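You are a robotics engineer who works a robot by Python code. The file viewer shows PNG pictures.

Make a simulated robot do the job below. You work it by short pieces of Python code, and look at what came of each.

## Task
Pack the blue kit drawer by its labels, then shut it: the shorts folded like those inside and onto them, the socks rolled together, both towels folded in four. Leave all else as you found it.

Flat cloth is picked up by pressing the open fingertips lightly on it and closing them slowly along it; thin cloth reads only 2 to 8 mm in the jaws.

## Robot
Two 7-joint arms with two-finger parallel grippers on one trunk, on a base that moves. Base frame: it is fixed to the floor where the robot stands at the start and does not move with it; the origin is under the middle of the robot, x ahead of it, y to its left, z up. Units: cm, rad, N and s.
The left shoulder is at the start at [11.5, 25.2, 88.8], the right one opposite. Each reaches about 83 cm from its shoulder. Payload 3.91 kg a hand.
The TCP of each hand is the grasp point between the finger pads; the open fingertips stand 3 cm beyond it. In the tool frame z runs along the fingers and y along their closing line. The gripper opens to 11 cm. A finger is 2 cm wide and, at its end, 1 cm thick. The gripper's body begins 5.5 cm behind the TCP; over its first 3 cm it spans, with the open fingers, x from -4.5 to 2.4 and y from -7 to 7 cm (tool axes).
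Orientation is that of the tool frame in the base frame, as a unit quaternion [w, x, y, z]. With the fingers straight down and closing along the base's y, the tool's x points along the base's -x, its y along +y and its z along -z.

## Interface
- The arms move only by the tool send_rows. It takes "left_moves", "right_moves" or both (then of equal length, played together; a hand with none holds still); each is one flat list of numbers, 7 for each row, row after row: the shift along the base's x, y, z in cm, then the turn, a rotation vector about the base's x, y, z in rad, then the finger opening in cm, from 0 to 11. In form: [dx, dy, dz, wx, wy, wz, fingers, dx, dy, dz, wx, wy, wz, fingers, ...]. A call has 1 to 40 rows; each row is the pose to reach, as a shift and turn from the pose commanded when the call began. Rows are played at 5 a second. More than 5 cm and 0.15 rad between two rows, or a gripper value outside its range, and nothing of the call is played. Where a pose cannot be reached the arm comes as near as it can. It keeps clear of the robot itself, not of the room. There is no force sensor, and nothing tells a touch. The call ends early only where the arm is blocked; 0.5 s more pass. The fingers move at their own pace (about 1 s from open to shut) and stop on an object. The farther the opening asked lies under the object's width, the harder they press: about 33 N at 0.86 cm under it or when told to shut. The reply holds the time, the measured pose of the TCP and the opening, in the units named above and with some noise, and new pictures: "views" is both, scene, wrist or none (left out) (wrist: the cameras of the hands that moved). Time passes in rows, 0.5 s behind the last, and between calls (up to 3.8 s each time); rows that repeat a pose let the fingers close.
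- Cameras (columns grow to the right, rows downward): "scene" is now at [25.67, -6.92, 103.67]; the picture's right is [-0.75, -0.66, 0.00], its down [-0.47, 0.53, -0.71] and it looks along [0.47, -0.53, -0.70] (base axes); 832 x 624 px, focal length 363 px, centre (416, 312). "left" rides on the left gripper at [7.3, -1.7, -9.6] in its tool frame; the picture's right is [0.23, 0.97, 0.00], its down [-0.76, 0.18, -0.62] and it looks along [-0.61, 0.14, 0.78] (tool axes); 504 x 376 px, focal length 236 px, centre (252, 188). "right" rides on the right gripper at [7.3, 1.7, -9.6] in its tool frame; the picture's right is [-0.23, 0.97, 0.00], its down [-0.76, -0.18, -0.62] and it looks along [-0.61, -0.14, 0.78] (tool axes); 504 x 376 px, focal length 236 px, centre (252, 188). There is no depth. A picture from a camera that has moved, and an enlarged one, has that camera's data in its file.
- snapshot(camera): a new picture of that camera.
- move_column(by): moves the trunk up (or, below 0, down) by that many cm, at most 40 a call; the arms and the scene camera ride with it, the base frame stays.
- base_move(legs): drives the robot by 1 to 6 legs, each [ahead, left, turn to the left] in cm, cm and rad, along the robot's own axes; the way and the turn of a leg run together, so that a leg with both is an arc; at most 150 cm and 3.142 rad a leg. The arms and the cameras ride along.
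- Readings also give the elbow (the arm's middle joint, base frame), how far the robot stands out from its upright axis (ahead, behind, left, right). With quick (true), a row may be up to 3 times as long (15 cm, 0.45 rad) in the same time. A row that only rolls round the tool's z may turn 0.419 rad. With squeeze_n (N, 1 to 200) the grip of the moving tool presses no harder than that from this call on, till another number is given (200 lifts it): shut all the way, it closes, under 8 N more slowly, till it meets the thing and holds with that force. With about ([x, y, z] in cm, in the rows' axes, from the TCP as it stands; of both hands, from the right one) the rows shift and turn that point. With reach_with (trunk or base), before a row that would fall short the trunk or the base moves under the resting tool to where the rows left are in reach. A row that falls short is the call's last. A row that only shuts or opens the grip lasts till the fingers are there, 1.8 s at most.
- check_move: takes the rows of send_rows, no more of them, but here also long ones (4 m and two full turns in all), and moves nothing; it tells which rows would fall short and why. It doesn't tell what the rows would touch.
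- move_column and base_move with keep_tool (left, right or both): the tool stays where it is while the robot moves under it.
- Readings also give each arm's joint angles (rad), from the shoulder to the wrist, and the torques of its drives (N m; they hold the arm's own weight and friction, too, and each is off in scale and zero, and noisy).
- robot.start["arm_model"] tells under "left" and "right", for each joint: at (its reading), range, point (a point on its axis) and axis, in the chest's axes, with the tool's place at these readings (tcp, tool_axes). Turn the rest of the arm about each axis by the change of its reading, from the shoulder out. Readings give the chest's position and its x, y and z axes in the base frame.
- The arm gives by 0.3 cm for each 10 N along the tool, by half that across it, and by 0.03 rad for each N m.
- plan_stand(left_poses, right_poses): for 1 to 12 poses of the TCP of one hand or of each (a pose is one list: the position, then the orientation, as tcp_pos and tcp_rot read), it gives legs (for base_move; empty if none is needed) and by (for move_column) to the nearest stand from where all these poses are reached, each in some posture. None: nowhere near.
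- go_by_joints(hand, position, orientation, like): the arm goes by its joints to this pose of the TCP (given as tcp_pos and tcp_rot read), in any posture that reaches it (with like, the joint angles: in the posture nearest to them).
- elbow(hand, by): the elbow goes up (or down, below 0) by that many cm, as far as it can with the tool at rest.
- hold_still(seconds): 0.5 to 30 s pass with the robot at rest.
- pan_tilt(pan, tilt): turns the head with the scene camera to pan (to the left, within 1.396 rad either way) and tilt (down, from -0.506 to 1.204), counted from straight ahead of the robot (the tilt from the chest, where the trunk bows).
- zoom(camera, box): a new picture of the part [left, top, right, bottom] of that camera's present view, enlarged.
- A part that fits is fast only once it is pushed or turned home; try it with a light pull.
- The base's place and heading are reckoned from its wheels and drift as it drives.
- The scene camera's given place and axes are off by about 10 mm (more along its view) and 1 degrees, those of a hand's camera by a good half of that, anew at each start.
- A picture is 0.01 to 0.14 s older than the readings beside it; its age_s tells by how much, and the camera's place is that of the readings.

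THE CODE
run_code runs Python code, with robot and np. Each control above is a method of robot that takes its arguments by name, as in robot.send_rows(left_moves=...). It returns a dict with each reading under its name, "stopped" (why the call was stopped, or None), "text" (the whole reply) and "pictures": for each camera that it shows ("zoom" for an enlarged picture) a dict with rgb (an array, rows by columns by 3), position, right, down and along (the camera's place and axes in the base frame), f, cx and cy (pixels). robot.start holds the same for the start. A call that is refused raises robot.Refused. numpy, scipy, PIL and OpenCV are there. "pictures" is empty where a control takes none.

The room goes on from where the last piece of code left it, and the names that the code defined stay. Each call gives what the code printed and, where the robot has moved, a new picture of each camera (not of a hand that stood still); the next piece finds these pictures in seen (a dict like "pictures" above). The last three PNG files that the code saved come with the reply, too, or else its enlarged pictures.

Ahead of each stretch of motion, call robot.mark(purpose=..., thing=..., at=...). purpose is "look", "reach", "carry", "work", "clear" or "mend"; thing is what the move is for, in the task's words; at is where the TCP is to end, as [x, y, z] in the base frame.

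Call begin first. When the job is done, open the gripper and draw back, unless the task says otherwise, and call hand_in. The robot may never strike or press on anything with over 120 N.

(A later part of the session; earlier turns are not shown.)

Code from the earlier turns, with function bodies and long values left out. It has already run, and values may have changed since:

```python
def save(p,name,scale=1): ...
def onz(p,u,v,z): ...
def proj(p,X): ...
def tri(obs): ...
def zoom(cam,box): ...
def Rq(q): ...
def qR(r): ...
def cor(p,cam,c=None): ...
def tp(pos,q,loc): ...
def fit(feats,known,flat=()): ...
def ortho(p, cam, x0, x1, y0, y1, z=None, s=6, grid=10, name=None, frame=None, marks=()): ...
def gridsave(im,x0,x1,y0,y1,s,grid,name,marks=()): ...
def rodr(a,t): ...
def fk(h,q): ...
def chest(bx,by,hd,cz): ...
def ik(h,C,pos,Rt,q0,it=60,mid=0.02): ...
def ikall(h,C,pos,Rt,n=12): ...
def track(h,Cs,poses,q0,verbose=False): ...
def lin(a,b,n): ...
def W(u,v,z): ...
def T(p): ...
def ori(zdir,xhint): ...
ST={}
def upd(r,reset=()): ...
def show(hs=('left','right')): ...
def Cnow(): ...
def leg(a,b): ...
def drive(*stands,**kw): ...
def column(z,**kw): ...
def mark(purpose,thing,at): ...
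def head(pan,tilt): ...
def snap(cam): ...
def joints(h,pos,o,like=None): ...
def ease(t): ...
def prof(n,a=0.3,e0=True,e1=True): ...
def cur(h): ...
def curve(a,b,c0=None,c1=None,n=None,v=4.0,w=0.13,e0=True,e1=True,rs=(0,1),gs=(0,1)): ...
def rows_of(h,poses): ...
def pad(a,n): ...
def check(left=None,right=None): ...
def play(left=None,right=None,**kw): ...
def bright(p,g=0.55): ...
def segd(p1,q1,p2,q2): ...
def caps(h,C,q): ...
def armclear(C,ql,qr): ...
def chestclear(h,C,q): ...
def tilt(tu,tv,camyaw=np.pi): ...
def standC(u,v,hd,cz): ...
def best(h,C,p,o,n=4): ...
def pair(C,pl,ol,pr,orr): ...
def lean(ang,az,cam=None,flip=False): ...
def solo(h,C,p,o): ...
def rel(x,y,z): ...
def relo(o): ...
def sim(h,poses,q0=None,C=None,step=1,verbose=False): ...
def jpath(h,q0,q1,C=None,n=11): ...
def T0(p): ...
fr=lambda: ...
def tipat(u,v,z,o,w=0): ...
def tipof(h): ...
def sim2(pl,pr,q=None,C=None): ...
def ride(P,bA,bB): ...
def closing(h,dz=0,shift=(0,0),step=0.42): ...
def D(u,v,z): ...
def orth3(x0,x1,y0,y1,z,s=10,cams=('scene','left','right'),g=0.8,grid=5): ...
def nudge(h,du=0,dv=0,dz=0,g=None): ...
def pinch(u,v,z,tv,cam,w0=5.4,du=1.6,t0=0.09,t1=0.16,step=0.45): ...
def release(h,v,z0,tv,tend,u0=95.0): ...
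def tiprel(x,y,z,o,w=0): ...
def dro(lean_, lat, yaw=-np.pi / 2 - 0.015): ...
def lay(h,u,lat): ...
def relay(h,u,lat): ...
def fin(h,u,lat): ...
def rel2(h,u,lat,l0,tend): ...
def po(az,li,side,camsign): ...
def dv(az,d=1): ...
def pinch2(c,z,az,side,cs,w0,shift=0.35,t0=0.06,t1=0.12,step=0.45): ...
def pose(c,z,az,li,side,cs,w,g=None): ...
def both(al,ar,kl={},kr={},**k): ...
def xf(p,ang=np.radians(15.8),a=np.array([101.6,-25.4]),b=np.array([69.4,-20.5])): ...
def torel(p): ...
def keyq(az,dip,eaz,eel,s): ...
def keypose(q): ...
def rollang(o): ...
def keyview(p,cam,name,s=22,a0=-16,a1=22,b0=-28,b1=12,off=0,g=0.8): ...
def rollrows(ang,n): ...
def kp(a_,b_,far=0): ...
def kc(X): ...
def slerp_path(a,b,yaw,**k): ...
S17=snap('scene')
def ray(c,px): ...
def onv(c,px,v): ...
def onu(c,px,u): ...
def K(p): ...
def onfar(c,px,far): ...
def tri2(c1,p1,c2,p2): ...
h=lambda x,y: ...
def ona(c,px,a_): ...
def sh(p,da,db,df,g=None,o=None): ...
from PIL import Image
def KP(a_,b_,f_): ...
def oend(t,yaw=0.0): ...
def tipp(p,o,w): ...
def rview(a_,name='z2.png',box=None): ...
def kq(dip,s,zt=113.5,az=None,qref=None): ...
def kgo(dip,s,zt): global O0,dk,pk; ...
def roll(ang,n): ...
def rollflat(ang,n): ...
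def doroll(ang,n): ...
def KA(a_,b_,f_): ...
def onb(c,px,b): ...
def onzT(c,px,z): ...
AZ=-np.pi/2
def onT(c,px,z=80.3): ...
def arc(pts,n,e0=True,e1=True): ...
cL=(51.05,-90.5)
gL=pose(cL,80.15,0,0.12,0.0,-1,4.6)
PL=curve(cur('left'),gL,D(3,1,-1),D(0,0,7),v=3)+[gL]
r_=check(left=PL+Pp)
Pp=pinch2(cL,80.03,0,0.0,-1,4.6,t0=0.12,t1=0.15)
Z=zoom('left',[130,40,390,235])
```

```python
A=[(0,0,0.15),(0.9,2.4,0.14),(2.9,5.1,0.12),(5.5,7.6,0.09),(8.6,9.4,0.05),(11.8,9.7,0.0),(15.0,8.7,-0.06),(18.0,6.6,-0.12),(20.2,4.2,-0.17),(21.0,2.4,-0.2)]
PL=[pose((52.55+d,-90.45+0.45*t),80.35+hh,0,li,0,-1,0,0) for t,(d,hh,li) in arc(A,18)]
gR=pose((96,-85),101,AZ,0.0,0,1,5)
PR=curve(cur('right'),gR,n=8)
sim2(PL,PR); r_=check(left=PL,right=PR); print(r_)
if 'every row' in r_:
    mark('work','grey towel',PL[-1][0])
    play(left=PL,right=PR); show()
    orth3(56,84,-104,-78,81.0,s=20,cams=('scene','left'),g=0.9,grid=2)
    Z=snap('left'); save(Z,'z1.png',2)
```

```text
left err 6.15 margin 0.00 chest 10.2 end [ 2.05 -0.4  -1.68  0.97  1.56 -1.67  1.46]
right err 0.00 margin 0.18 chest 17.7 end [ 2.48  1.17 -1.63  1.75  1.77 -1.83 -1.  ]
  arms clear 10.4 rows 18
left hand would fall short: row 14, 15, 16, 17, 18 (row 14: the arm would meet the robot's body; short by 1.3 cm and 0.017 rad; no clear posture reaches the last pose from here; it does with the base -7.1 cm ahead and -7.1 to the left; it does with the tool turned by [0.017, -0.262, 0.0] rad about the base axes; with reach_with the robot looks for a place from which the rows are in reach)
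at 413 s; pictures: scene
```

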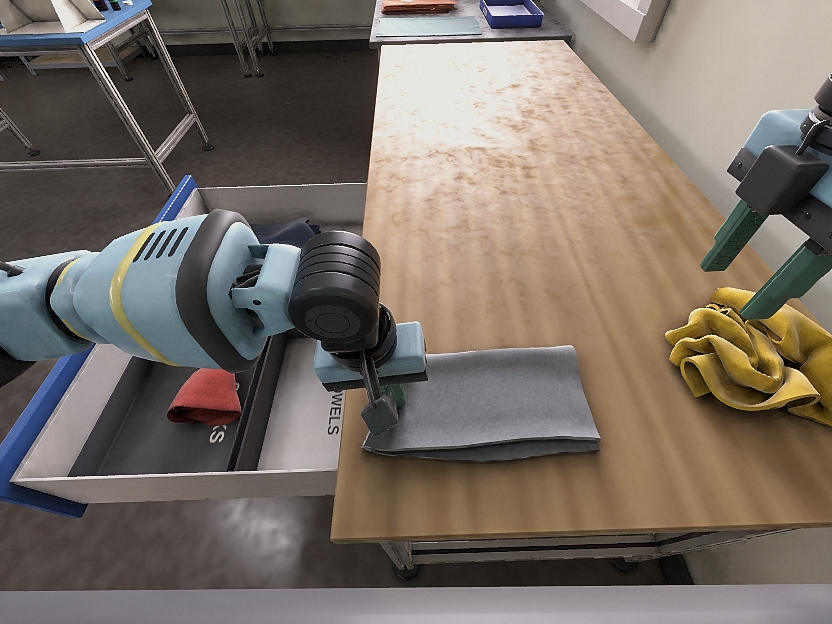

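```python
q0=np.array(ST['left_joint angles'])
for stn in ((53.5,-134,1.3),(54,-134,1.25),(55,-134,1.3)):
    Cc=standC(*stn,110); print('--',stn)
    PLt=[pose((52.55+d,-90.45+0.45*t),80.35+hh,0,li*0.6,0,-1,0,0) for t,(d,hh,li) in arc(A,18)]
    sim('left',PLt,q0=q0,C=Cc)
    sim('left',PLt+[pose((79,-90),82.5,0,0.05,0,-1,2.4),pose((75.3,-90),80.2,0,-0.2,0,-1,5)],q0=q0,C=Cc)
    a_=pose((60,-88),98,0,0,0,-1,0)
    for v_,li in ((-71,0.0),(-71,0.15)):
        sim('left',PLt+curve(PLt[-1],a_)+curve(a_,pose((38,v_),62.5,AZ,li,0,-1,0)),q0=q0,C=Cc)
```

```text
-- (53.5, -134, 1.3)
left err 0.00 margin 0.31 chest 13.9 end [ 2.07 -0.09 -1.74  1.3   1.65 -1.53  1.65]
left err 0.00 margin 0.18 chest 13.2 end [ 2.02 -0.22 -1.75  1.1   1.62 -1.6   1.58]
left err 0.00 margin 0.31 chest 13.9 end [ 1.55  0.71 -1.49  1.23  1.28 -1.21 -0.74]
left err 0.00 margin 0.31 chest 13.9 end [ 1.58  0.62 -1.51  1.03  1.44 -1.31 -0.89]
-- (54, -134, 1.25)
left err 0.00 margin 0.33 chest 14.4 end [ 2.09 -0.01 -1.75  1.39  1.66 -1.52  1.71]
left err 0.00 margin 0.28 chest 13.9 end [ 2.04 -0.13 -1.77  1.2   1.65 -1.58  1.65]
left err 0.00 margin 0.33 chest 14.4 end [ 1.52  0.8  -1.48  1.3   1.29 -1.19 -0.71]
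left err 0.00 margin 0.33 chest 14.4 end [ 1.56  0.72 -1.5   1.11  1.45 -1.3  -0.87]
-- (55, -134, 1.3)
left err 0.00 margin 0.36 chest 14.3 end [ 2.08 -0.04 -1.75  1.37  1.65 -1.52  1.67]
left err 0.00 margin 0.24 chest 13.6 end [ 2.03 -0.17 -1.77  1.18  1.64 -1.59  1.61]
left err 0.00 margin 0.36 chest 14.3 end [ 1.54  0.74 -1.49  1.24  1.29 -1.2  -0.76]
left err 0.00 margin 0.36 chest 14.3 end [ 1.58  0.65 -1.5   1.04  1.45 -1.31 -0.91]
at 413 s; pictures: none, as the robot has not moved
```

```python
mark('work','grey towel',W(73.6,-90,85.7))
play(left=[pose((52.65,-90.45),80.9,0,0.15,0,-1,0,0),pose((52.95,-90.45),81.7,0,0.14,0,-1,0,0)])
drive((53.8,-134.2,1.27),keep_tool='left')
show(); print(tipof('left'))
orth3(42,84,-104,-78,81.0,s=16,cams=('scene',),g=0.9,grid=2)
Z=snap('left'); save(Z,'z1.png',2)
```

```text
left T [ 52.38 -90.35  84.69] cmd-meas [0. 0. 0.] rot 0.0 w 0.73 q [ 1.89  0.78 -1.52  2.19  1.37 -1.44  1.71] tq [13.5  -0.08  8.55 -0.22  0.23 -0.22 -0.23] elb [ 18.83 -89.22 103.7 ]
right T [  93.45 -101.38  102.11] cmd-meas [0. 0. 0.] rot 0.0 w 4.96 q [ 2.23  1.04 -1.33  2.04  1.84 -1.88 -0.54] tq [17.38 -1.65  7.87 -0.4   0.08 -0.12 -0.05] elb [ 111.42 -123.92  112.1 ]
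base [  53.64 -133.89] 1.274 chest z 109.97 t 416.0 out [49.0, 30.0, 53.0, 59.0]
[ 52.8  -90.35  81.72]
at 416 s; pictures: scene, right, left, o1.png, z1.png
```

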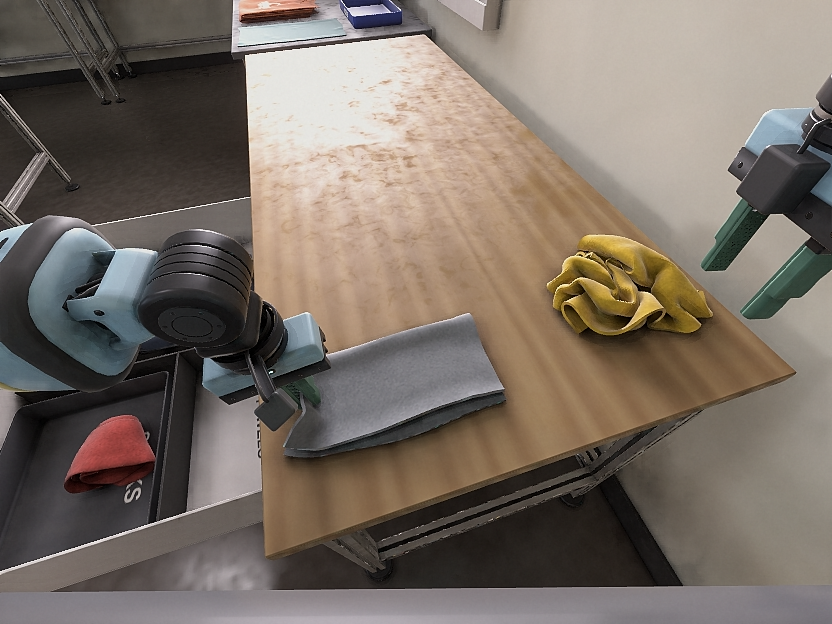

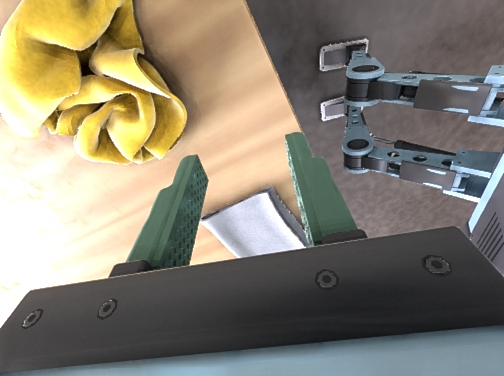

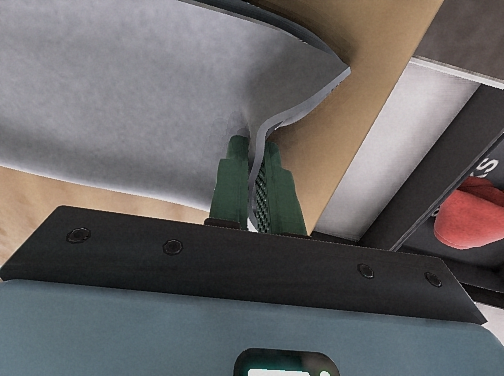

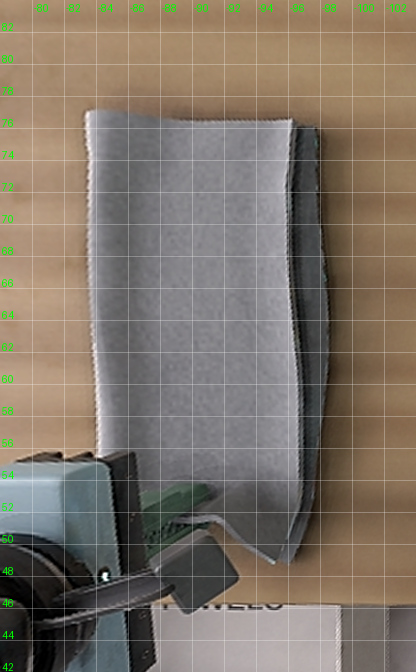

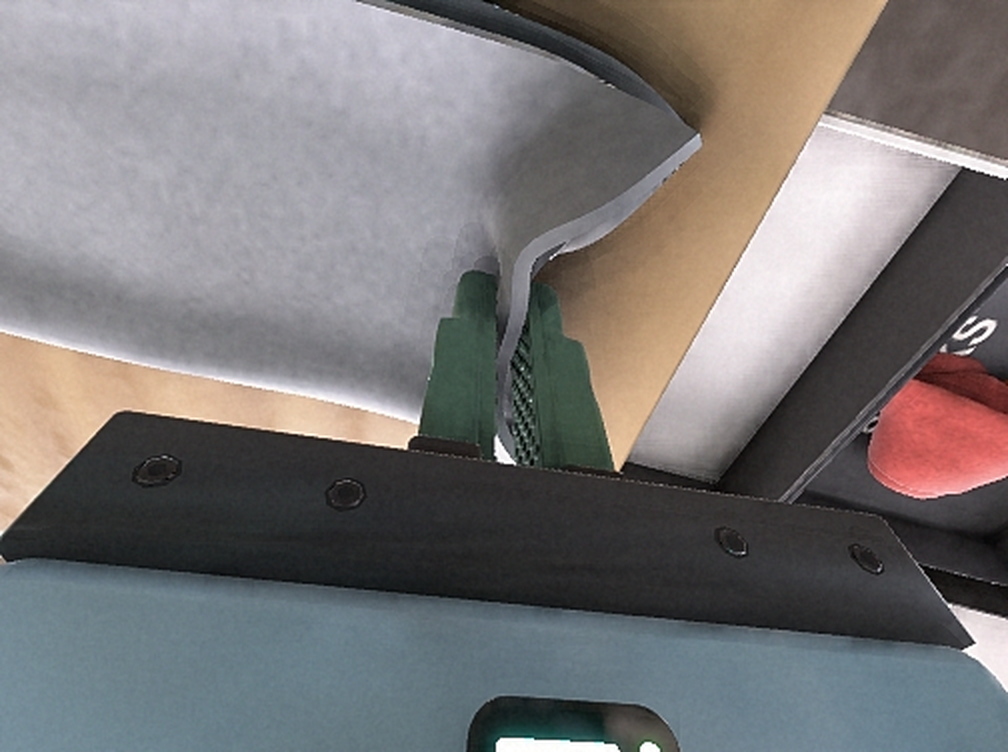

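```python
A=[(0.3,1.35,0.14),(1.2,3.0,0.13),(2.9,5.2,0.11),(5.5,7.6,0.08),(8.6,9.4,0.04),(11.8,9.7,0.0),(15.0,8.7,-0.05),(18.0,6.6,-0.09),(20.2,4.2,-0.13),(21.0,2.5,-0.15)]
PL=[pose((52.55+d,-90.4+0.15*t),80.35+hh,0,li,0,-1,0,0) for t,(d,hh,li) in arc(A,17)]
sim2(PL,[cur('right')]); r_=check(left=PL); print(r_)
if 'every row' in r_:
    mark('work','grey towel',PL[-1][0])
    play(left=PL); show(('left',))
    orth3(56,84,-104,-78,81.0,s=20,cams=('scene','left'),g=0.9,grid=2)
    Z=zoom('right',[150,150,350,300]); save(Z,'z1.png',2)
```

```text
left err 0.00 margin 0.33 chest 13.7 end [ 2.14 -0.07 -1.75  1.33  1.67 -1.55  1.69]
right err 0.00 margin 0.22 chest 16.8 end [ 2.46  1.05 -1.62  2.04  1.9  -1.76 -0.58]
  arms clear 9.1 rows 17
every row is in reach
left T [ 73.96 -90.3   85.94] cmd-meas [ 0.04  0.05 -0.05] rot 0.005 w 0.71 q [ 2.03 -0.06 -1.6   1.34  1.52 -1.67  1.7 ] tq [16.93 -0.62  8.34 -0.78  0.1  -0.35 -0.19] elb [ 45.91 -89.52 106.28]
base [  53.64 -133.9 ] 1.274 chest z 109.95 t 419.9 out [53.0, 30.0, 31.0, 59.0]
at 420 s; pictures: scene, left, o1.png, o2.png, z1.png
```

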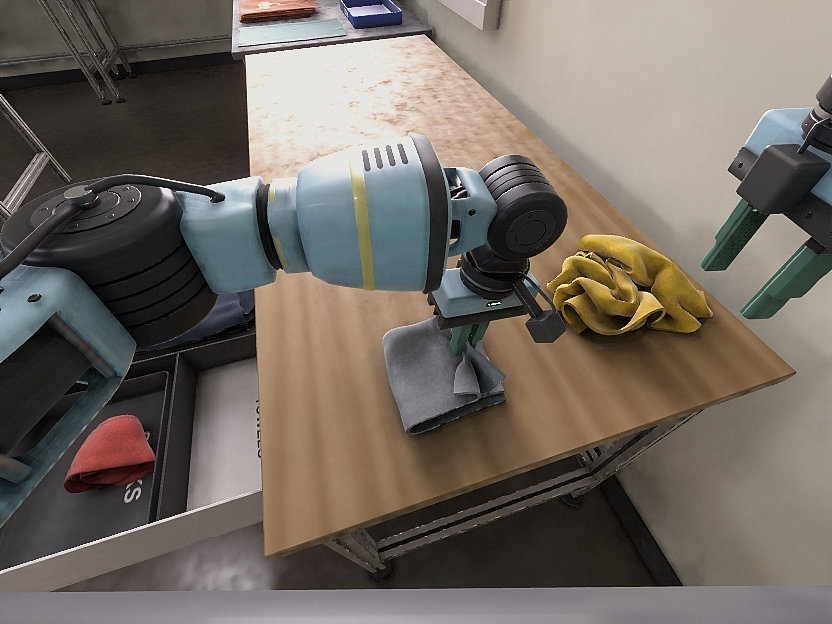

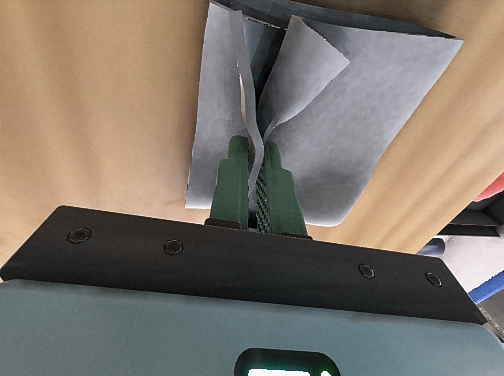

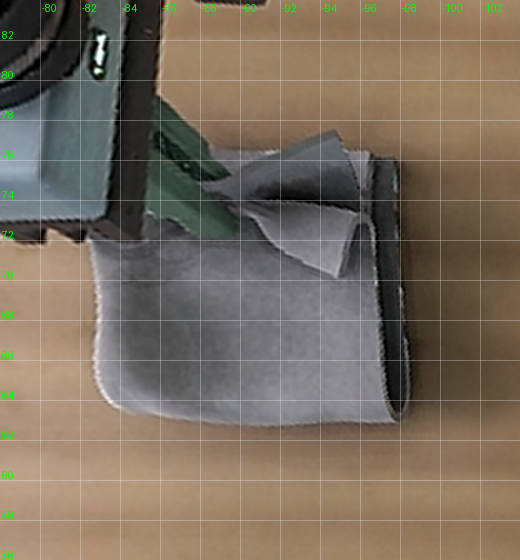

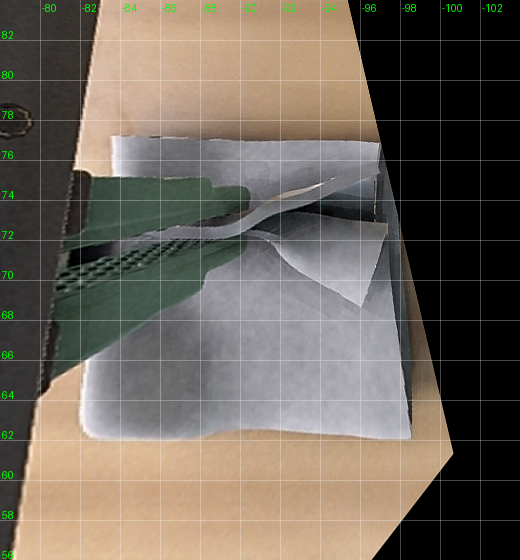

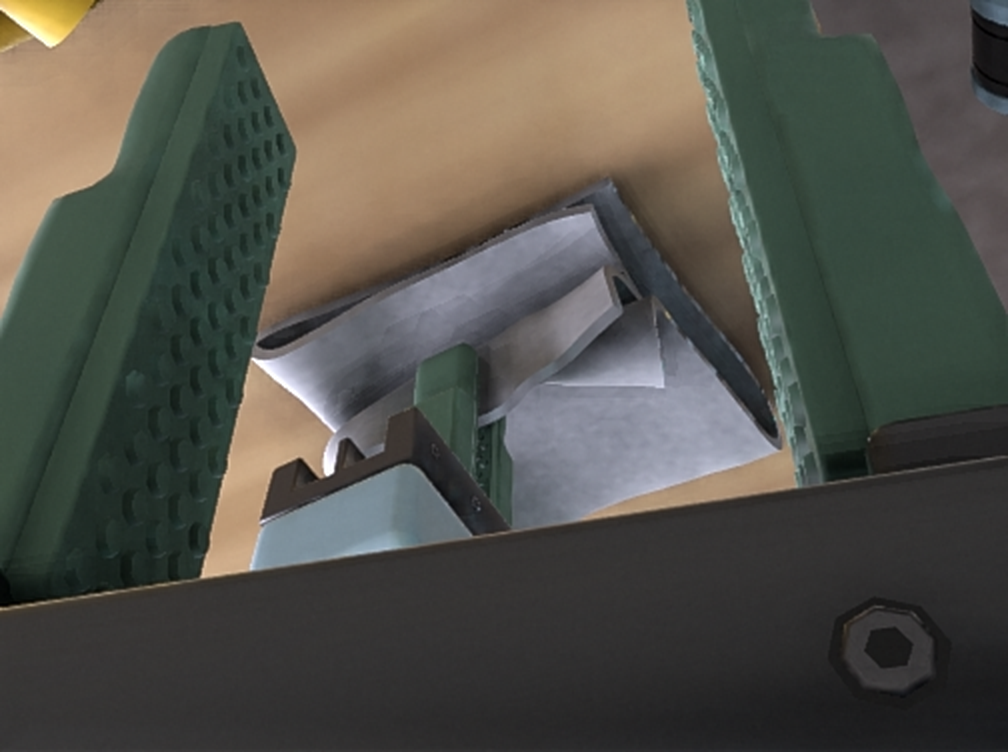

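```python
seq=[(0.25,0.0,0.0,-0.15,2.2),(0.4,0.0,1.8,-0.14,2.15),(0.8,0.9,2.6,-0.1,2.15),(1.3,2.0,3.0,-0.07,2.15),(1.9,3.2,3.2,-0.04,2.15),(2.7,4.2,3.2,0.0,2.15),(3.6,4.9,3.2,0.02,2.2),(4.5,5.2,3.2,0.03,2.6),(4.6,5.0,3.4,0.03,4.5)]
PL=[]
for d,dvv,w_,li,hh in seq:
    wc=max(w_,0.7)
    PL.append(pose((73.55-0.35+d+wc/2,-90.25-dvv),80.35+hh,0,li,0,-1,wc,w_))
hv=pose((75.3,-90.3),86.0,0,-0.1,0,-1,5.2)
PL+=curve(PL[-1],hv,D(0,0,1.5),D(1,-1,1),n=4,e0=False)
sim2(PL,[cur('right')]); r_=check(left=PL); print(r_)
if 'every row' in r_:
    mark('work','grey towel',PL[-1][0])
    play(left=PL); show(('left',))
    orth3(56,84,-104,-78,81.3,s=20,cams=('scene','left'),g=0.9,grid=2)
    Z=zoom('right',[150,150,350,300]); save(Z,'z1.png',2)
```

```text
left err 0.00 margin 0.26 chest 13.0 end [ 2.19 -0.09 -1.71  1.31  1.71 -1.55  1.68]
right err 0.00 margin 0.22 chest 16.8 end [ 2.46  1.05 -1.62  2.04  1.9  -1.76 -0.58]
  arms clear 5.4 rows 13
every row is in reach
left T [ 75.56 -90.32  89.34] cmd-meas [ 0.04  0.02 -0.05] rot 0.006 w 5.19 q [ 2.06 -0.07 -1.54  1.32  1.53 -1.69  1.69] tq [16.77 -0.54  8.27 -0.98  0.1  -0.49 -0.15] elb [ 46.5  -89.76 107.6 ]
base [  53.64 -133.9 ] 1.274 chest z 109.93 t 422.8 out [53.0, 30.0, 31.0, 59.0]
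at 423 s; pictures: scene, left, o1.png, o2.png, z1.png
```

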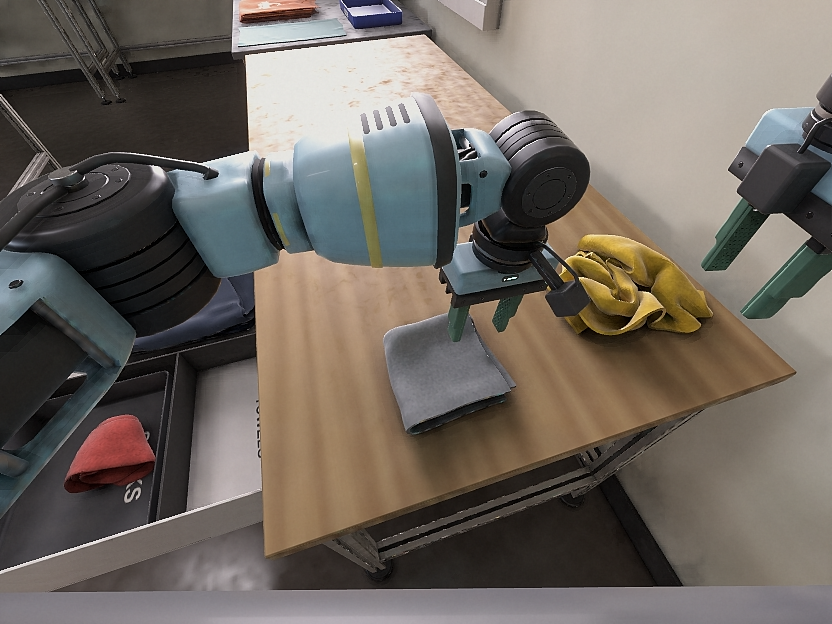

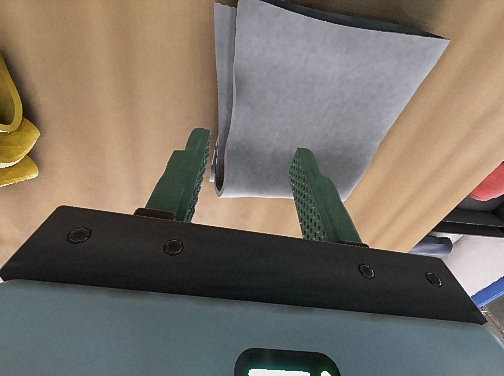

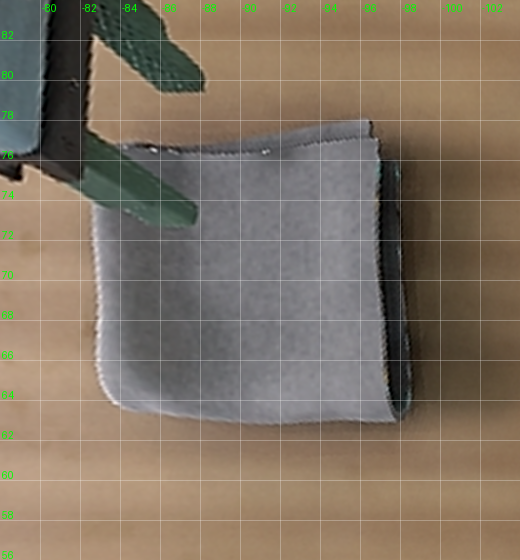

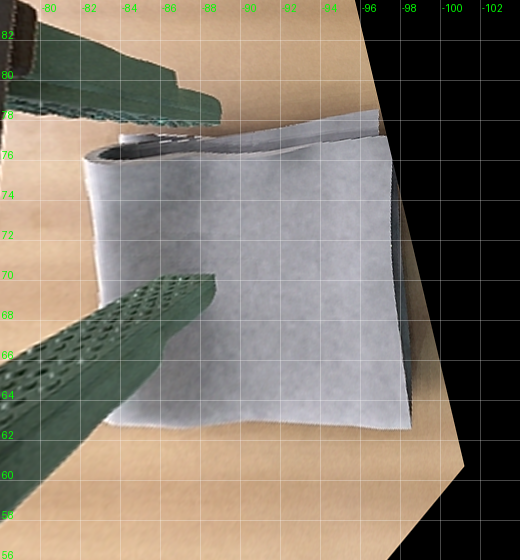

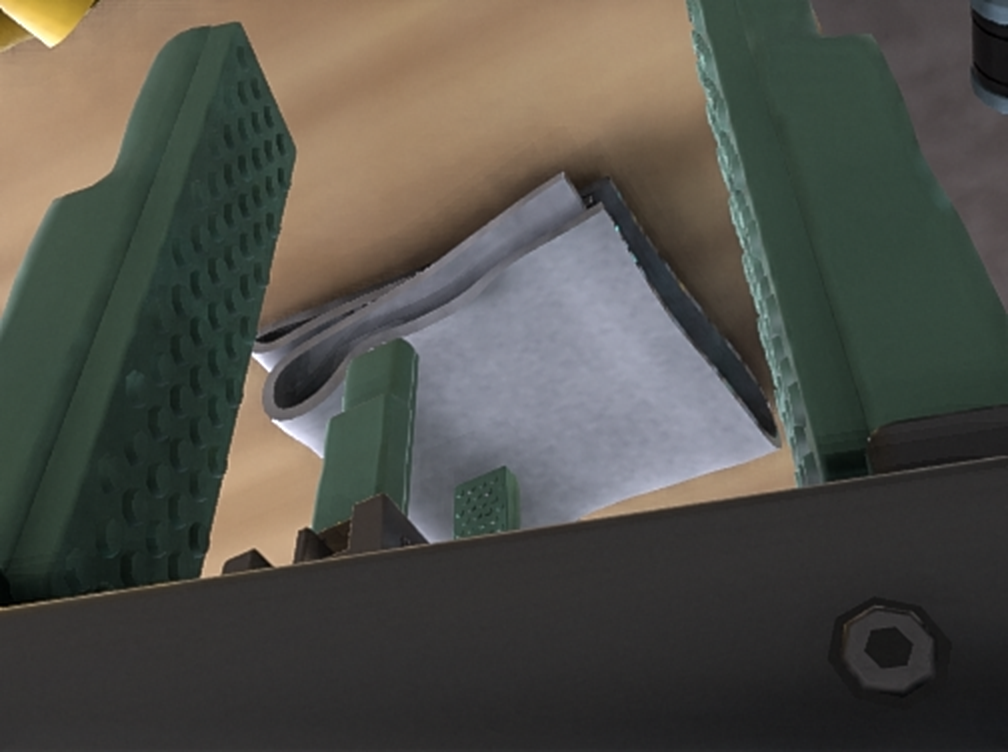

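```python
w0=5.8; cu=78.1-w0/2; cv=-90.3
g0=pose((cu,cv),80.2,np.pi,0.19,0,1,w0)
PL=curve(cur('left'),g0,n=5)+[g0]
n=13
for i in range(1,n+1):
    t=i/n; w_=w0*(1-t); wc=max(w_,1.2)
    PL.append(pose((cu-0.35*(w0-w_),cv),80.12+0.35*max(0,t-0.5)*2,np.pi,0.19,0,1,wc,w_))
PL.append(PL[-1])
sim2(PL,[cur('right')]); r_=check(left=PL); print(r_)
if 'every row' in r_:
    mark('reach','grey towel',PL[-1][0])
    play(left=PL); show(('left',)); print(tipof('left'))
    Z=zoom('left',[130,0,390,195]); save(Z,'z2.png',2)
    Z=zoom('right',[150,150,350,300]); save(Z,'z1.png',2)
```

```text
left err 0.00 margin 0.24 chest 13.2 end [ 2.1  -0.09 -1.77  1.29  1.64 -1.56  1.68]
right err 0.00 margin 0.22 chest 16.8 end [ 2.46  1.05 -1.62  2.04  1.9  -1.76 -0.58]
  arms clear 7.5 rows 20
every row is in reach
left T [ 73.95 -90.38  84.39] cmd-meas [-0.22  0.06 -0.77] rot 0.008 w 1.17 q [ 2.   -0.08 -1.62  1.29  1.5  -1.69  1.68] tq [ 9.97 -0.27  1.85 -1.3   0.64 -0.45 -0.3 ] elb [ 46.65 -89.97 105.41]
base [  53.64 -133.9 ] 1.274 chest z 109.97 t 427.1 out [53.0, 31.0, 31.0, 59.0]
[ 73.4  -90.37  81.44]
at 427 s; pictures: scene, left, z2.png, z1.png
```

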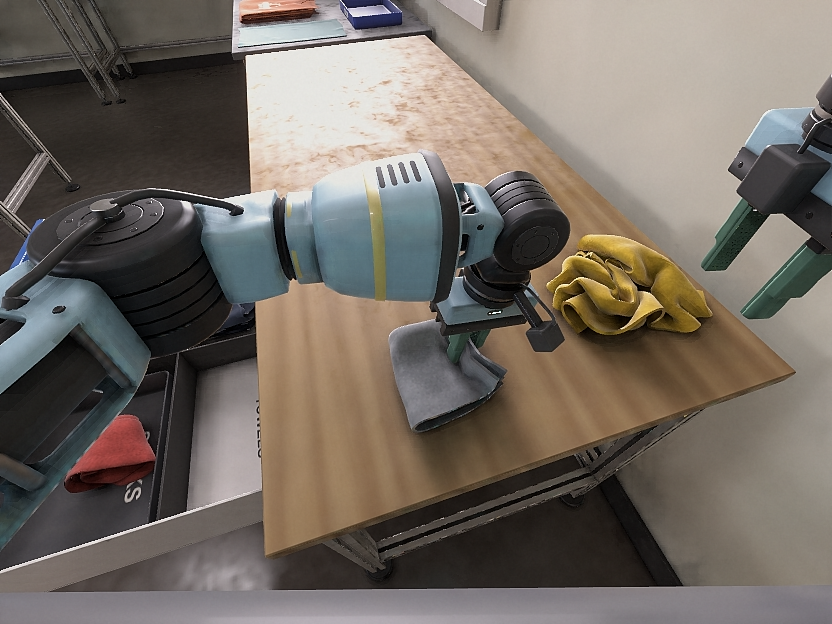

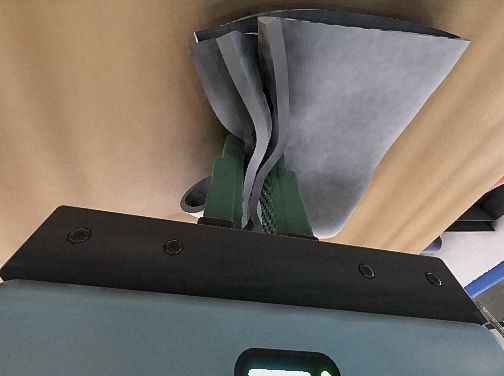

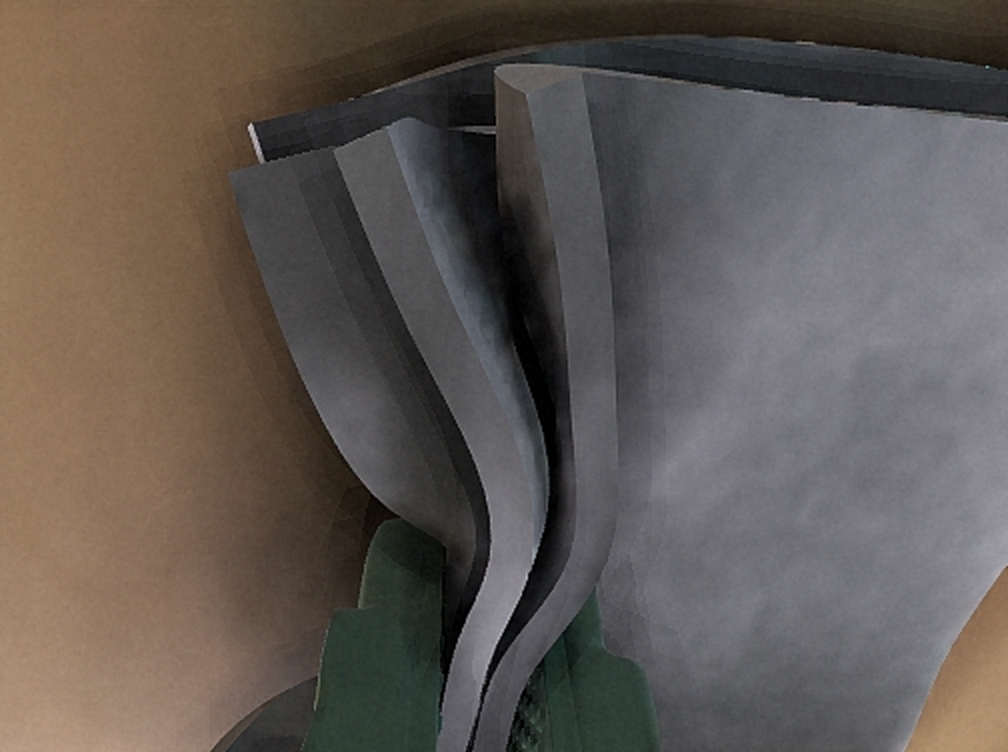

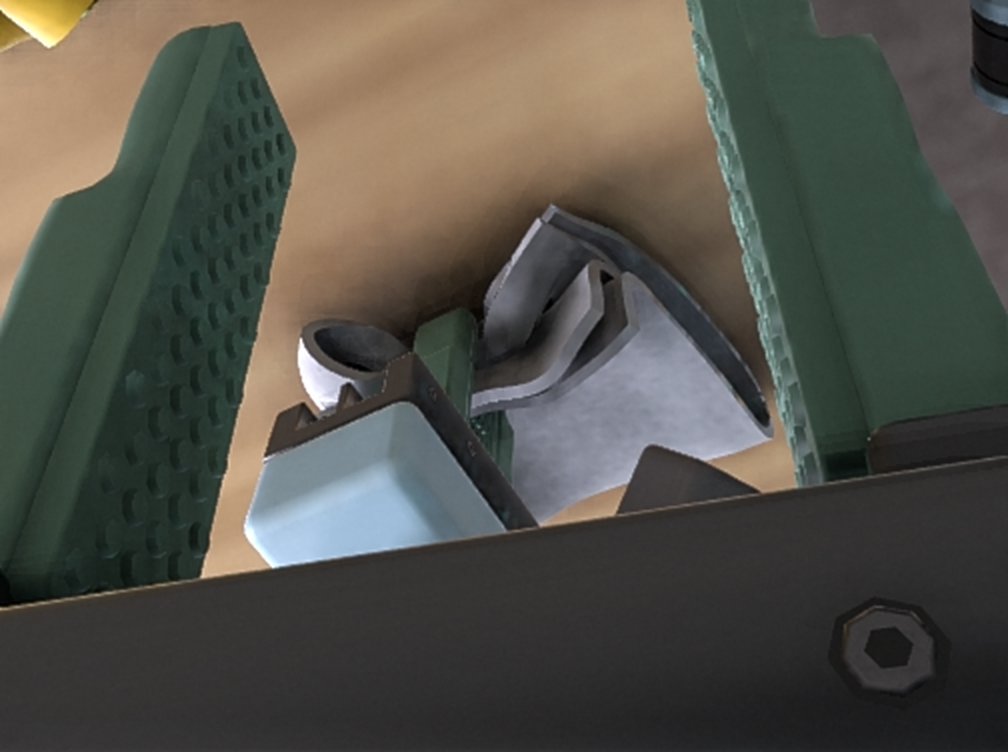

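```python
a=cur('left')
g1=pose((69.5,-90.3),87.5,np.pi,0.15,0,1,0,0)
PL=curve(a,g1,D(0,0,2.5),D(1.5,0,-2),n=6)
mark('carry','grey towel',g1[0])
play(left=PL); show(('left',))
Z=snap('left'); save(Z,'z2.png',2)
Z=zoom('right',[150,150,350,300]); save(Z,'z1.png',2)
Z=zoom('scene',[350,260,560,440]); save(Z,'z3.png',1)
```

```text
left T [ 69.98 -90.39  90.6 ] cmd-meas [-0.03  0.09 -0.06] rot 0.003 w 1.12 q [ 2.09  0.07 -1.54  1.52  1.58 -1.75  1.75] tq [17.18  0.23  9.08 -1.63  0.2  -0.44 -0.19] elb [ 42.12 -87.9  108.5 ]
base [  53.64 -133.9 ] 1.274 chest z 109.82 t 428.9 out [52.0, 31.0, 32.0, 59.0]
at 429 s; pictures: scene, left, z2.png, z1.png, z3.png
```

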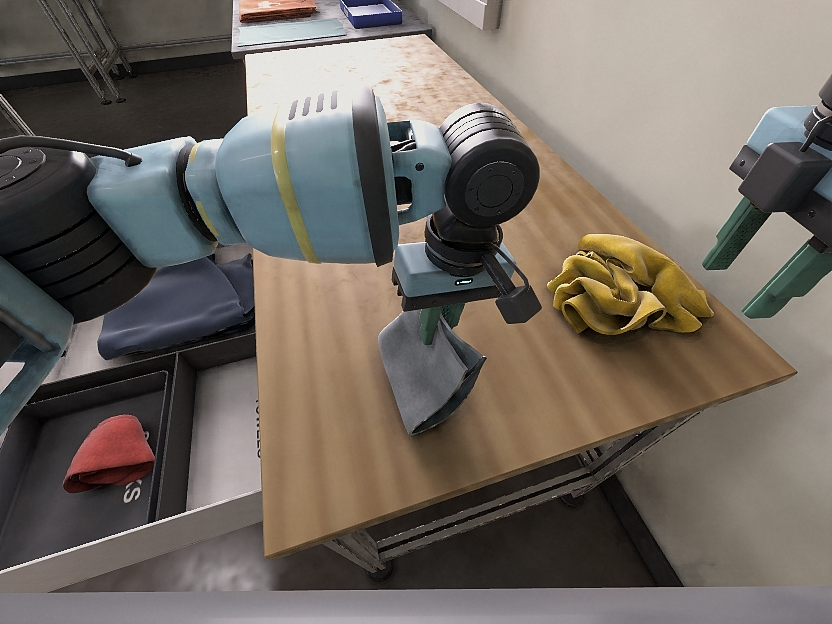

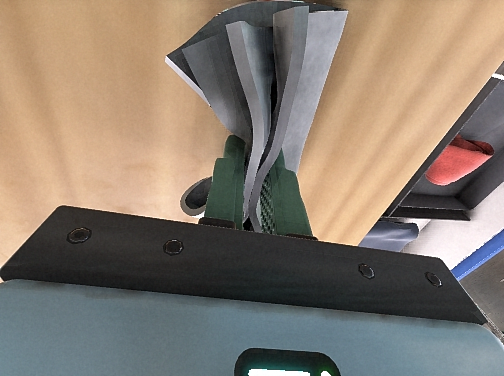

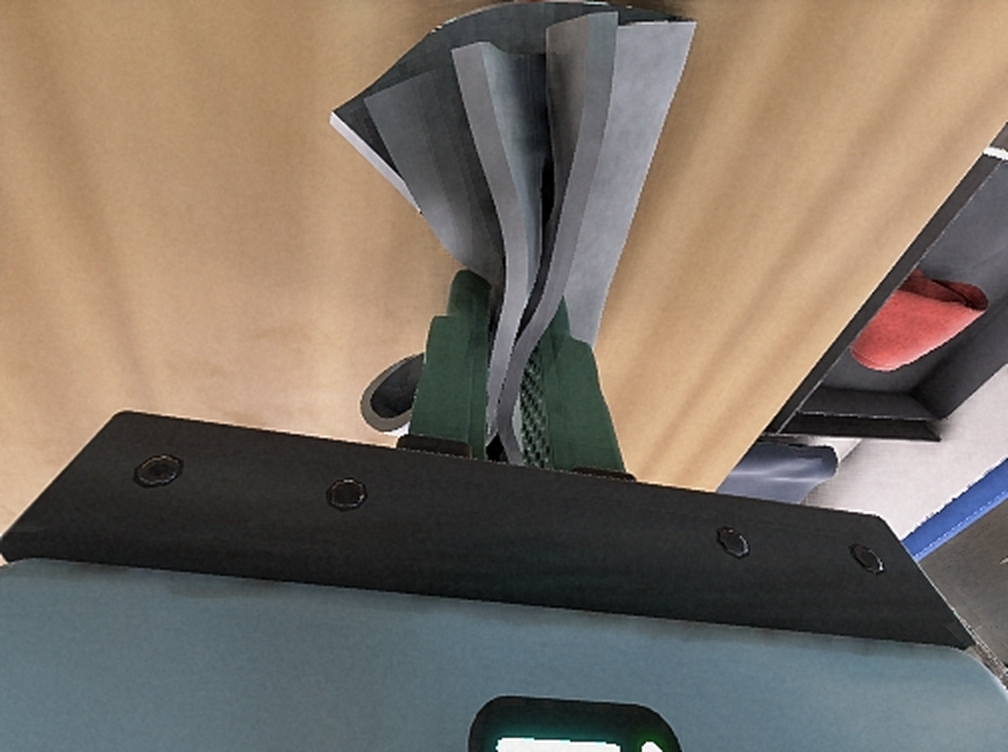

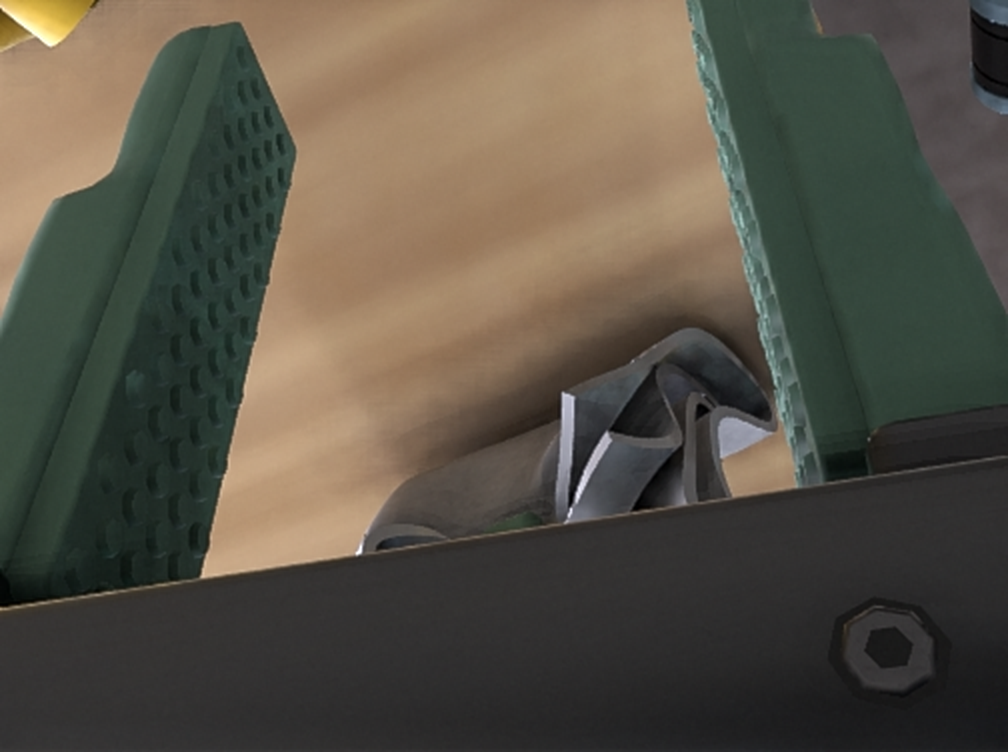

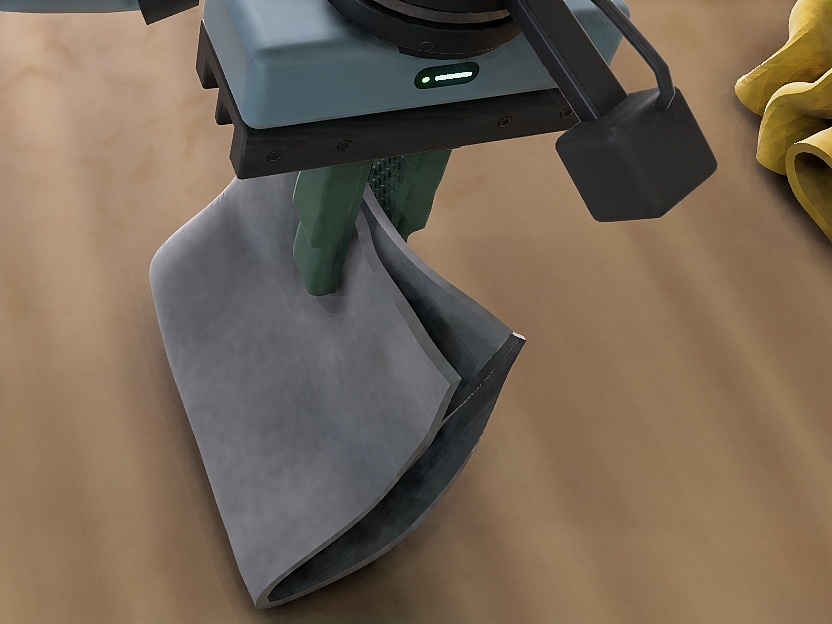

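```python
a=cur('left')
g1=pose((37.8,-72.5),87,np.pi/2,0.2,0,1,0,0)
PL=curve(a,g1,D(-7,1,13),D(2,-3,14),v=3.5)
print([T(p_[0]).round(0).tolist() for p_ in PL[::2]])
sim2(PL,[cur('right')]); r_=check(left=PL); print(r_)
if 'every row' in r_:
    mark('carry','grey towel',W(37.8,-81,66))
    play(left=PL); show(('left',))
    orth3(20,56,-104,-58,61.2,s=13,cams=('scene','left'),g=0.9,grid=2)
```

```text
[[69.0, -90.0, 91.0], [67.0, -90.0, 94.0], [63.0, -88.0, 98.0], [57.0, -85.0, 100.0], [51.0, -82.0, 100.0], [45.0, -79.0, 99.0], [41.0, -76.0, 96.0], [38.0, -74.0, 93.0], [38.0, -73.0, 90.0]]
left err 0.00 margin 0.34 chest 14.9 end [ 2.11  1.03 -1.59  1.86  1.39 -1.47 -0.44]
right err 0.00 margin 0.22 chest 16.8 end [ 2.46  1.05 -1.61  2.04  1.9  -1.76 -0.58]
  arms clear 12.8 rows 17
every row is in reach
left T [ 37.77 -73.08  90.03] cmd-meas [ 0.03 -0.02  0.01] rot 0.008 w 1.1 q [ 2.1   1.03 -1.58  1.85  1.39 -1.48 -0.44] tq [14.6   0.15  9.54 -1.44 -0.02 -0.34 -0.31] elb [ 11.51 -92.94 109.01]
base [  53.64 -133.9 ] 1.274 chest z 110.02 t 433.0 out [58.0, 30.0, 59.0, 59.0]
at 434 s; pictures: scene, left, o1.png, o2.png
```

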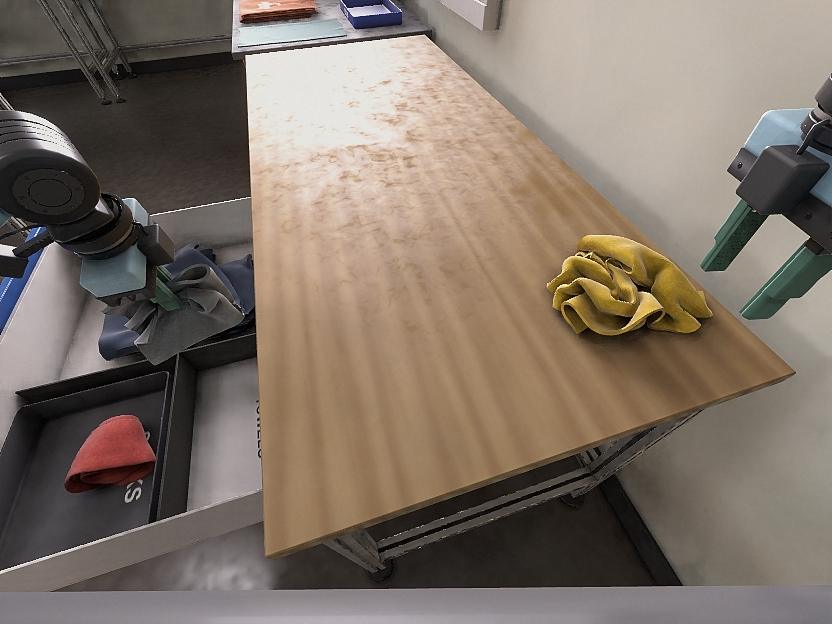

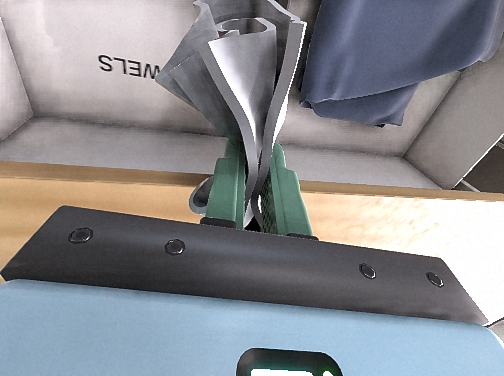

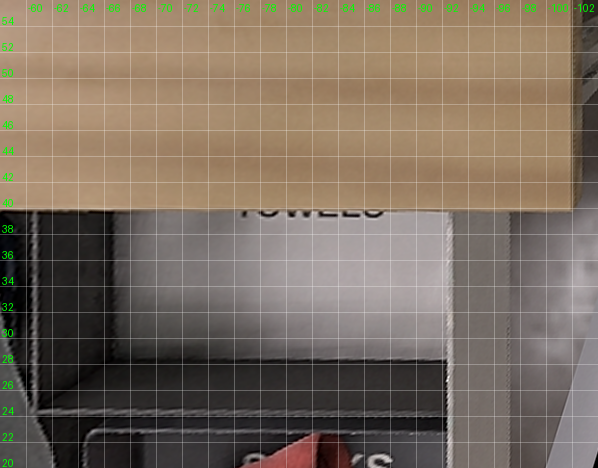

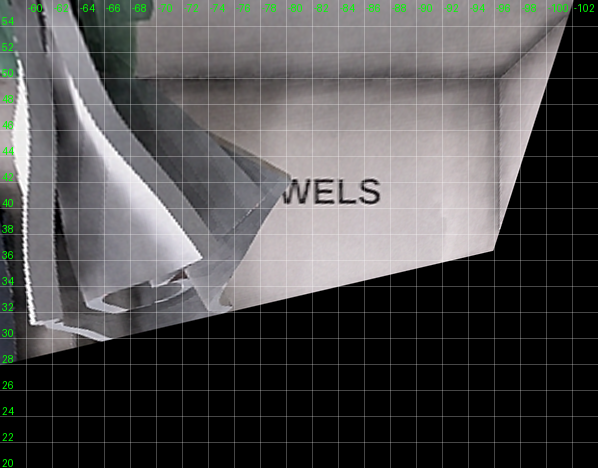

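```python
Z=zoom('scene',[90,235,290,385]); b_=bright(Z,0.7); b_=b_['rgb'] if isinstance(b_,dict) else b_; Image.fromarray(b_).save('z1.png'); cz=cor(Z,'scene')
Hl=snap('left'); clh=cor(Hl,'left'); save(Hl,'z2.png',2)
```

```text
at 434 s; pictures: z1.png, z2.png
```

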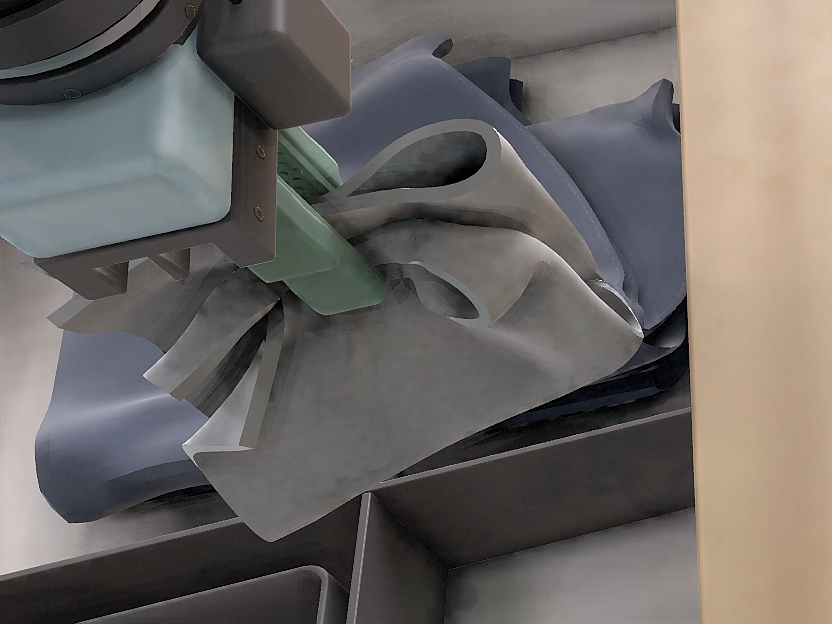

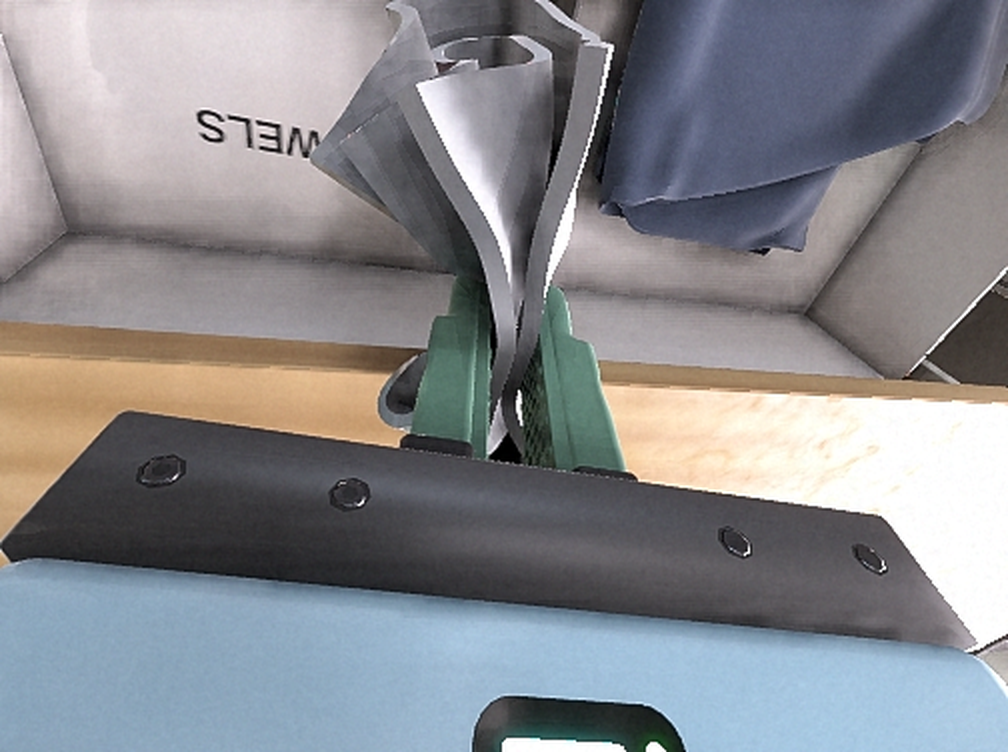

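```python
for nm,px in [('botL',(270,540)),('botR',(643,338))]:
    print(nm,[(z_,onT(cz,px,z_).tolist()) for z_ in (74.5,75.5,76.5,77.5)])
p_,e=tri2(cz,(185,448),clh,(155,80)); print('flare',T(p_).round(1),e)
p_,e=tri2(cz,(48,318),clh,(305,23)); print('top corner',T(p_).round(1),e)
p_,e=tri2(cz,(270,540),clh,(196,2)); print('botL',T(p_).round(1),e)
print('divider foot',onT(cz,(447,568),61.2),onT(cz,(692,508),61.2),'top',onT(cz,(368,492),68.3))
```

```text
botL [(74.5, [28.6, -73.2]), (75.5, [29.2, -74.0]), (76.5, [29.9, -74.8]), (77.5, [30.5, -75.6])]
botR [(74.5, [42.3, -67.5]), (75.5, [42.7, -68.4]), (76.5, [43.0, -69.4]), (77.5, [43.4, -70.3])]
flare [ 34.  -78.5  86.8] 1.3087136262325918
top corner [ 30.3 -73.2  88.6] 1.7493331455486967
botL [ 31.3 -76.3  78.5] 0.4923182562312388
divider foot [ 28.4 -66.6] [ 39.6 -66.8] top [ 28.4 -66.9]
at 434 s; pictures: none, as the robot has not moved
```

```python
a=cur('left')
g1=pose((38.7,-71.8),73.6,np.pi/2,0.22,0,1,0,0)
PL=curve(a,g1,v=3,e1=False)
A=[(0,73.6,0.22),(1.2,72.3,0.24),(3.2,70.8,0.27),(5.6,68.9,0.3),(7.9,66.5,0.33),(9.3,64.4,0.35),(9.7,63.5,0.35)]
PL+=[pose((38.7,-71.8-d),zz,np.pi/2,li,0,1,0,0) for t,(d,zz,li) in arc(A,9,e0=False)]
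sim('left',PL); r_=check(left=PL); print(r_)
if 'every row' in r_:
    mark('carry','grey towel',PL[-1][0])
    play(left=PL); show(('left',))
    orth3(24,54,-100,-62,62.0,s=16,cams=('left',),g=0.8,grid=2)
    Z=zoom('scene',[130,320,330,470]); b_=bright(Z,0.7); b_=b_['rgb'] if isinstance(b_,dict) else b_; Image.fromarray(b_).save('z1.png')
```

```text
left err 0.00 margin 0.51 chest 23.6 end [ 1.34  0.99 -1.46  1.99  0.6  -1.22 -0.09]
every row is in reach
left T [ 38.69 -82.57  66.5 ] cmd-meas [ 0.01  0.04 -0.01] rot 0.004 w 1.1 q [ 1.63  0.98 -1.81  2.    0.64 -1.13  0.06] tq [10.79  4.46  6.78  1.06 -0.06 -0.36 -0.36] elb [ 11.99 -94.56  98.8 ]
base [  53.64 -133.9 ] 1.274 chest z 109.92 t 436.8 out [49.0, 31.0, 59.0, 59.0]
at 437 s; pictures: scene, left, o1.png, z1.png
```

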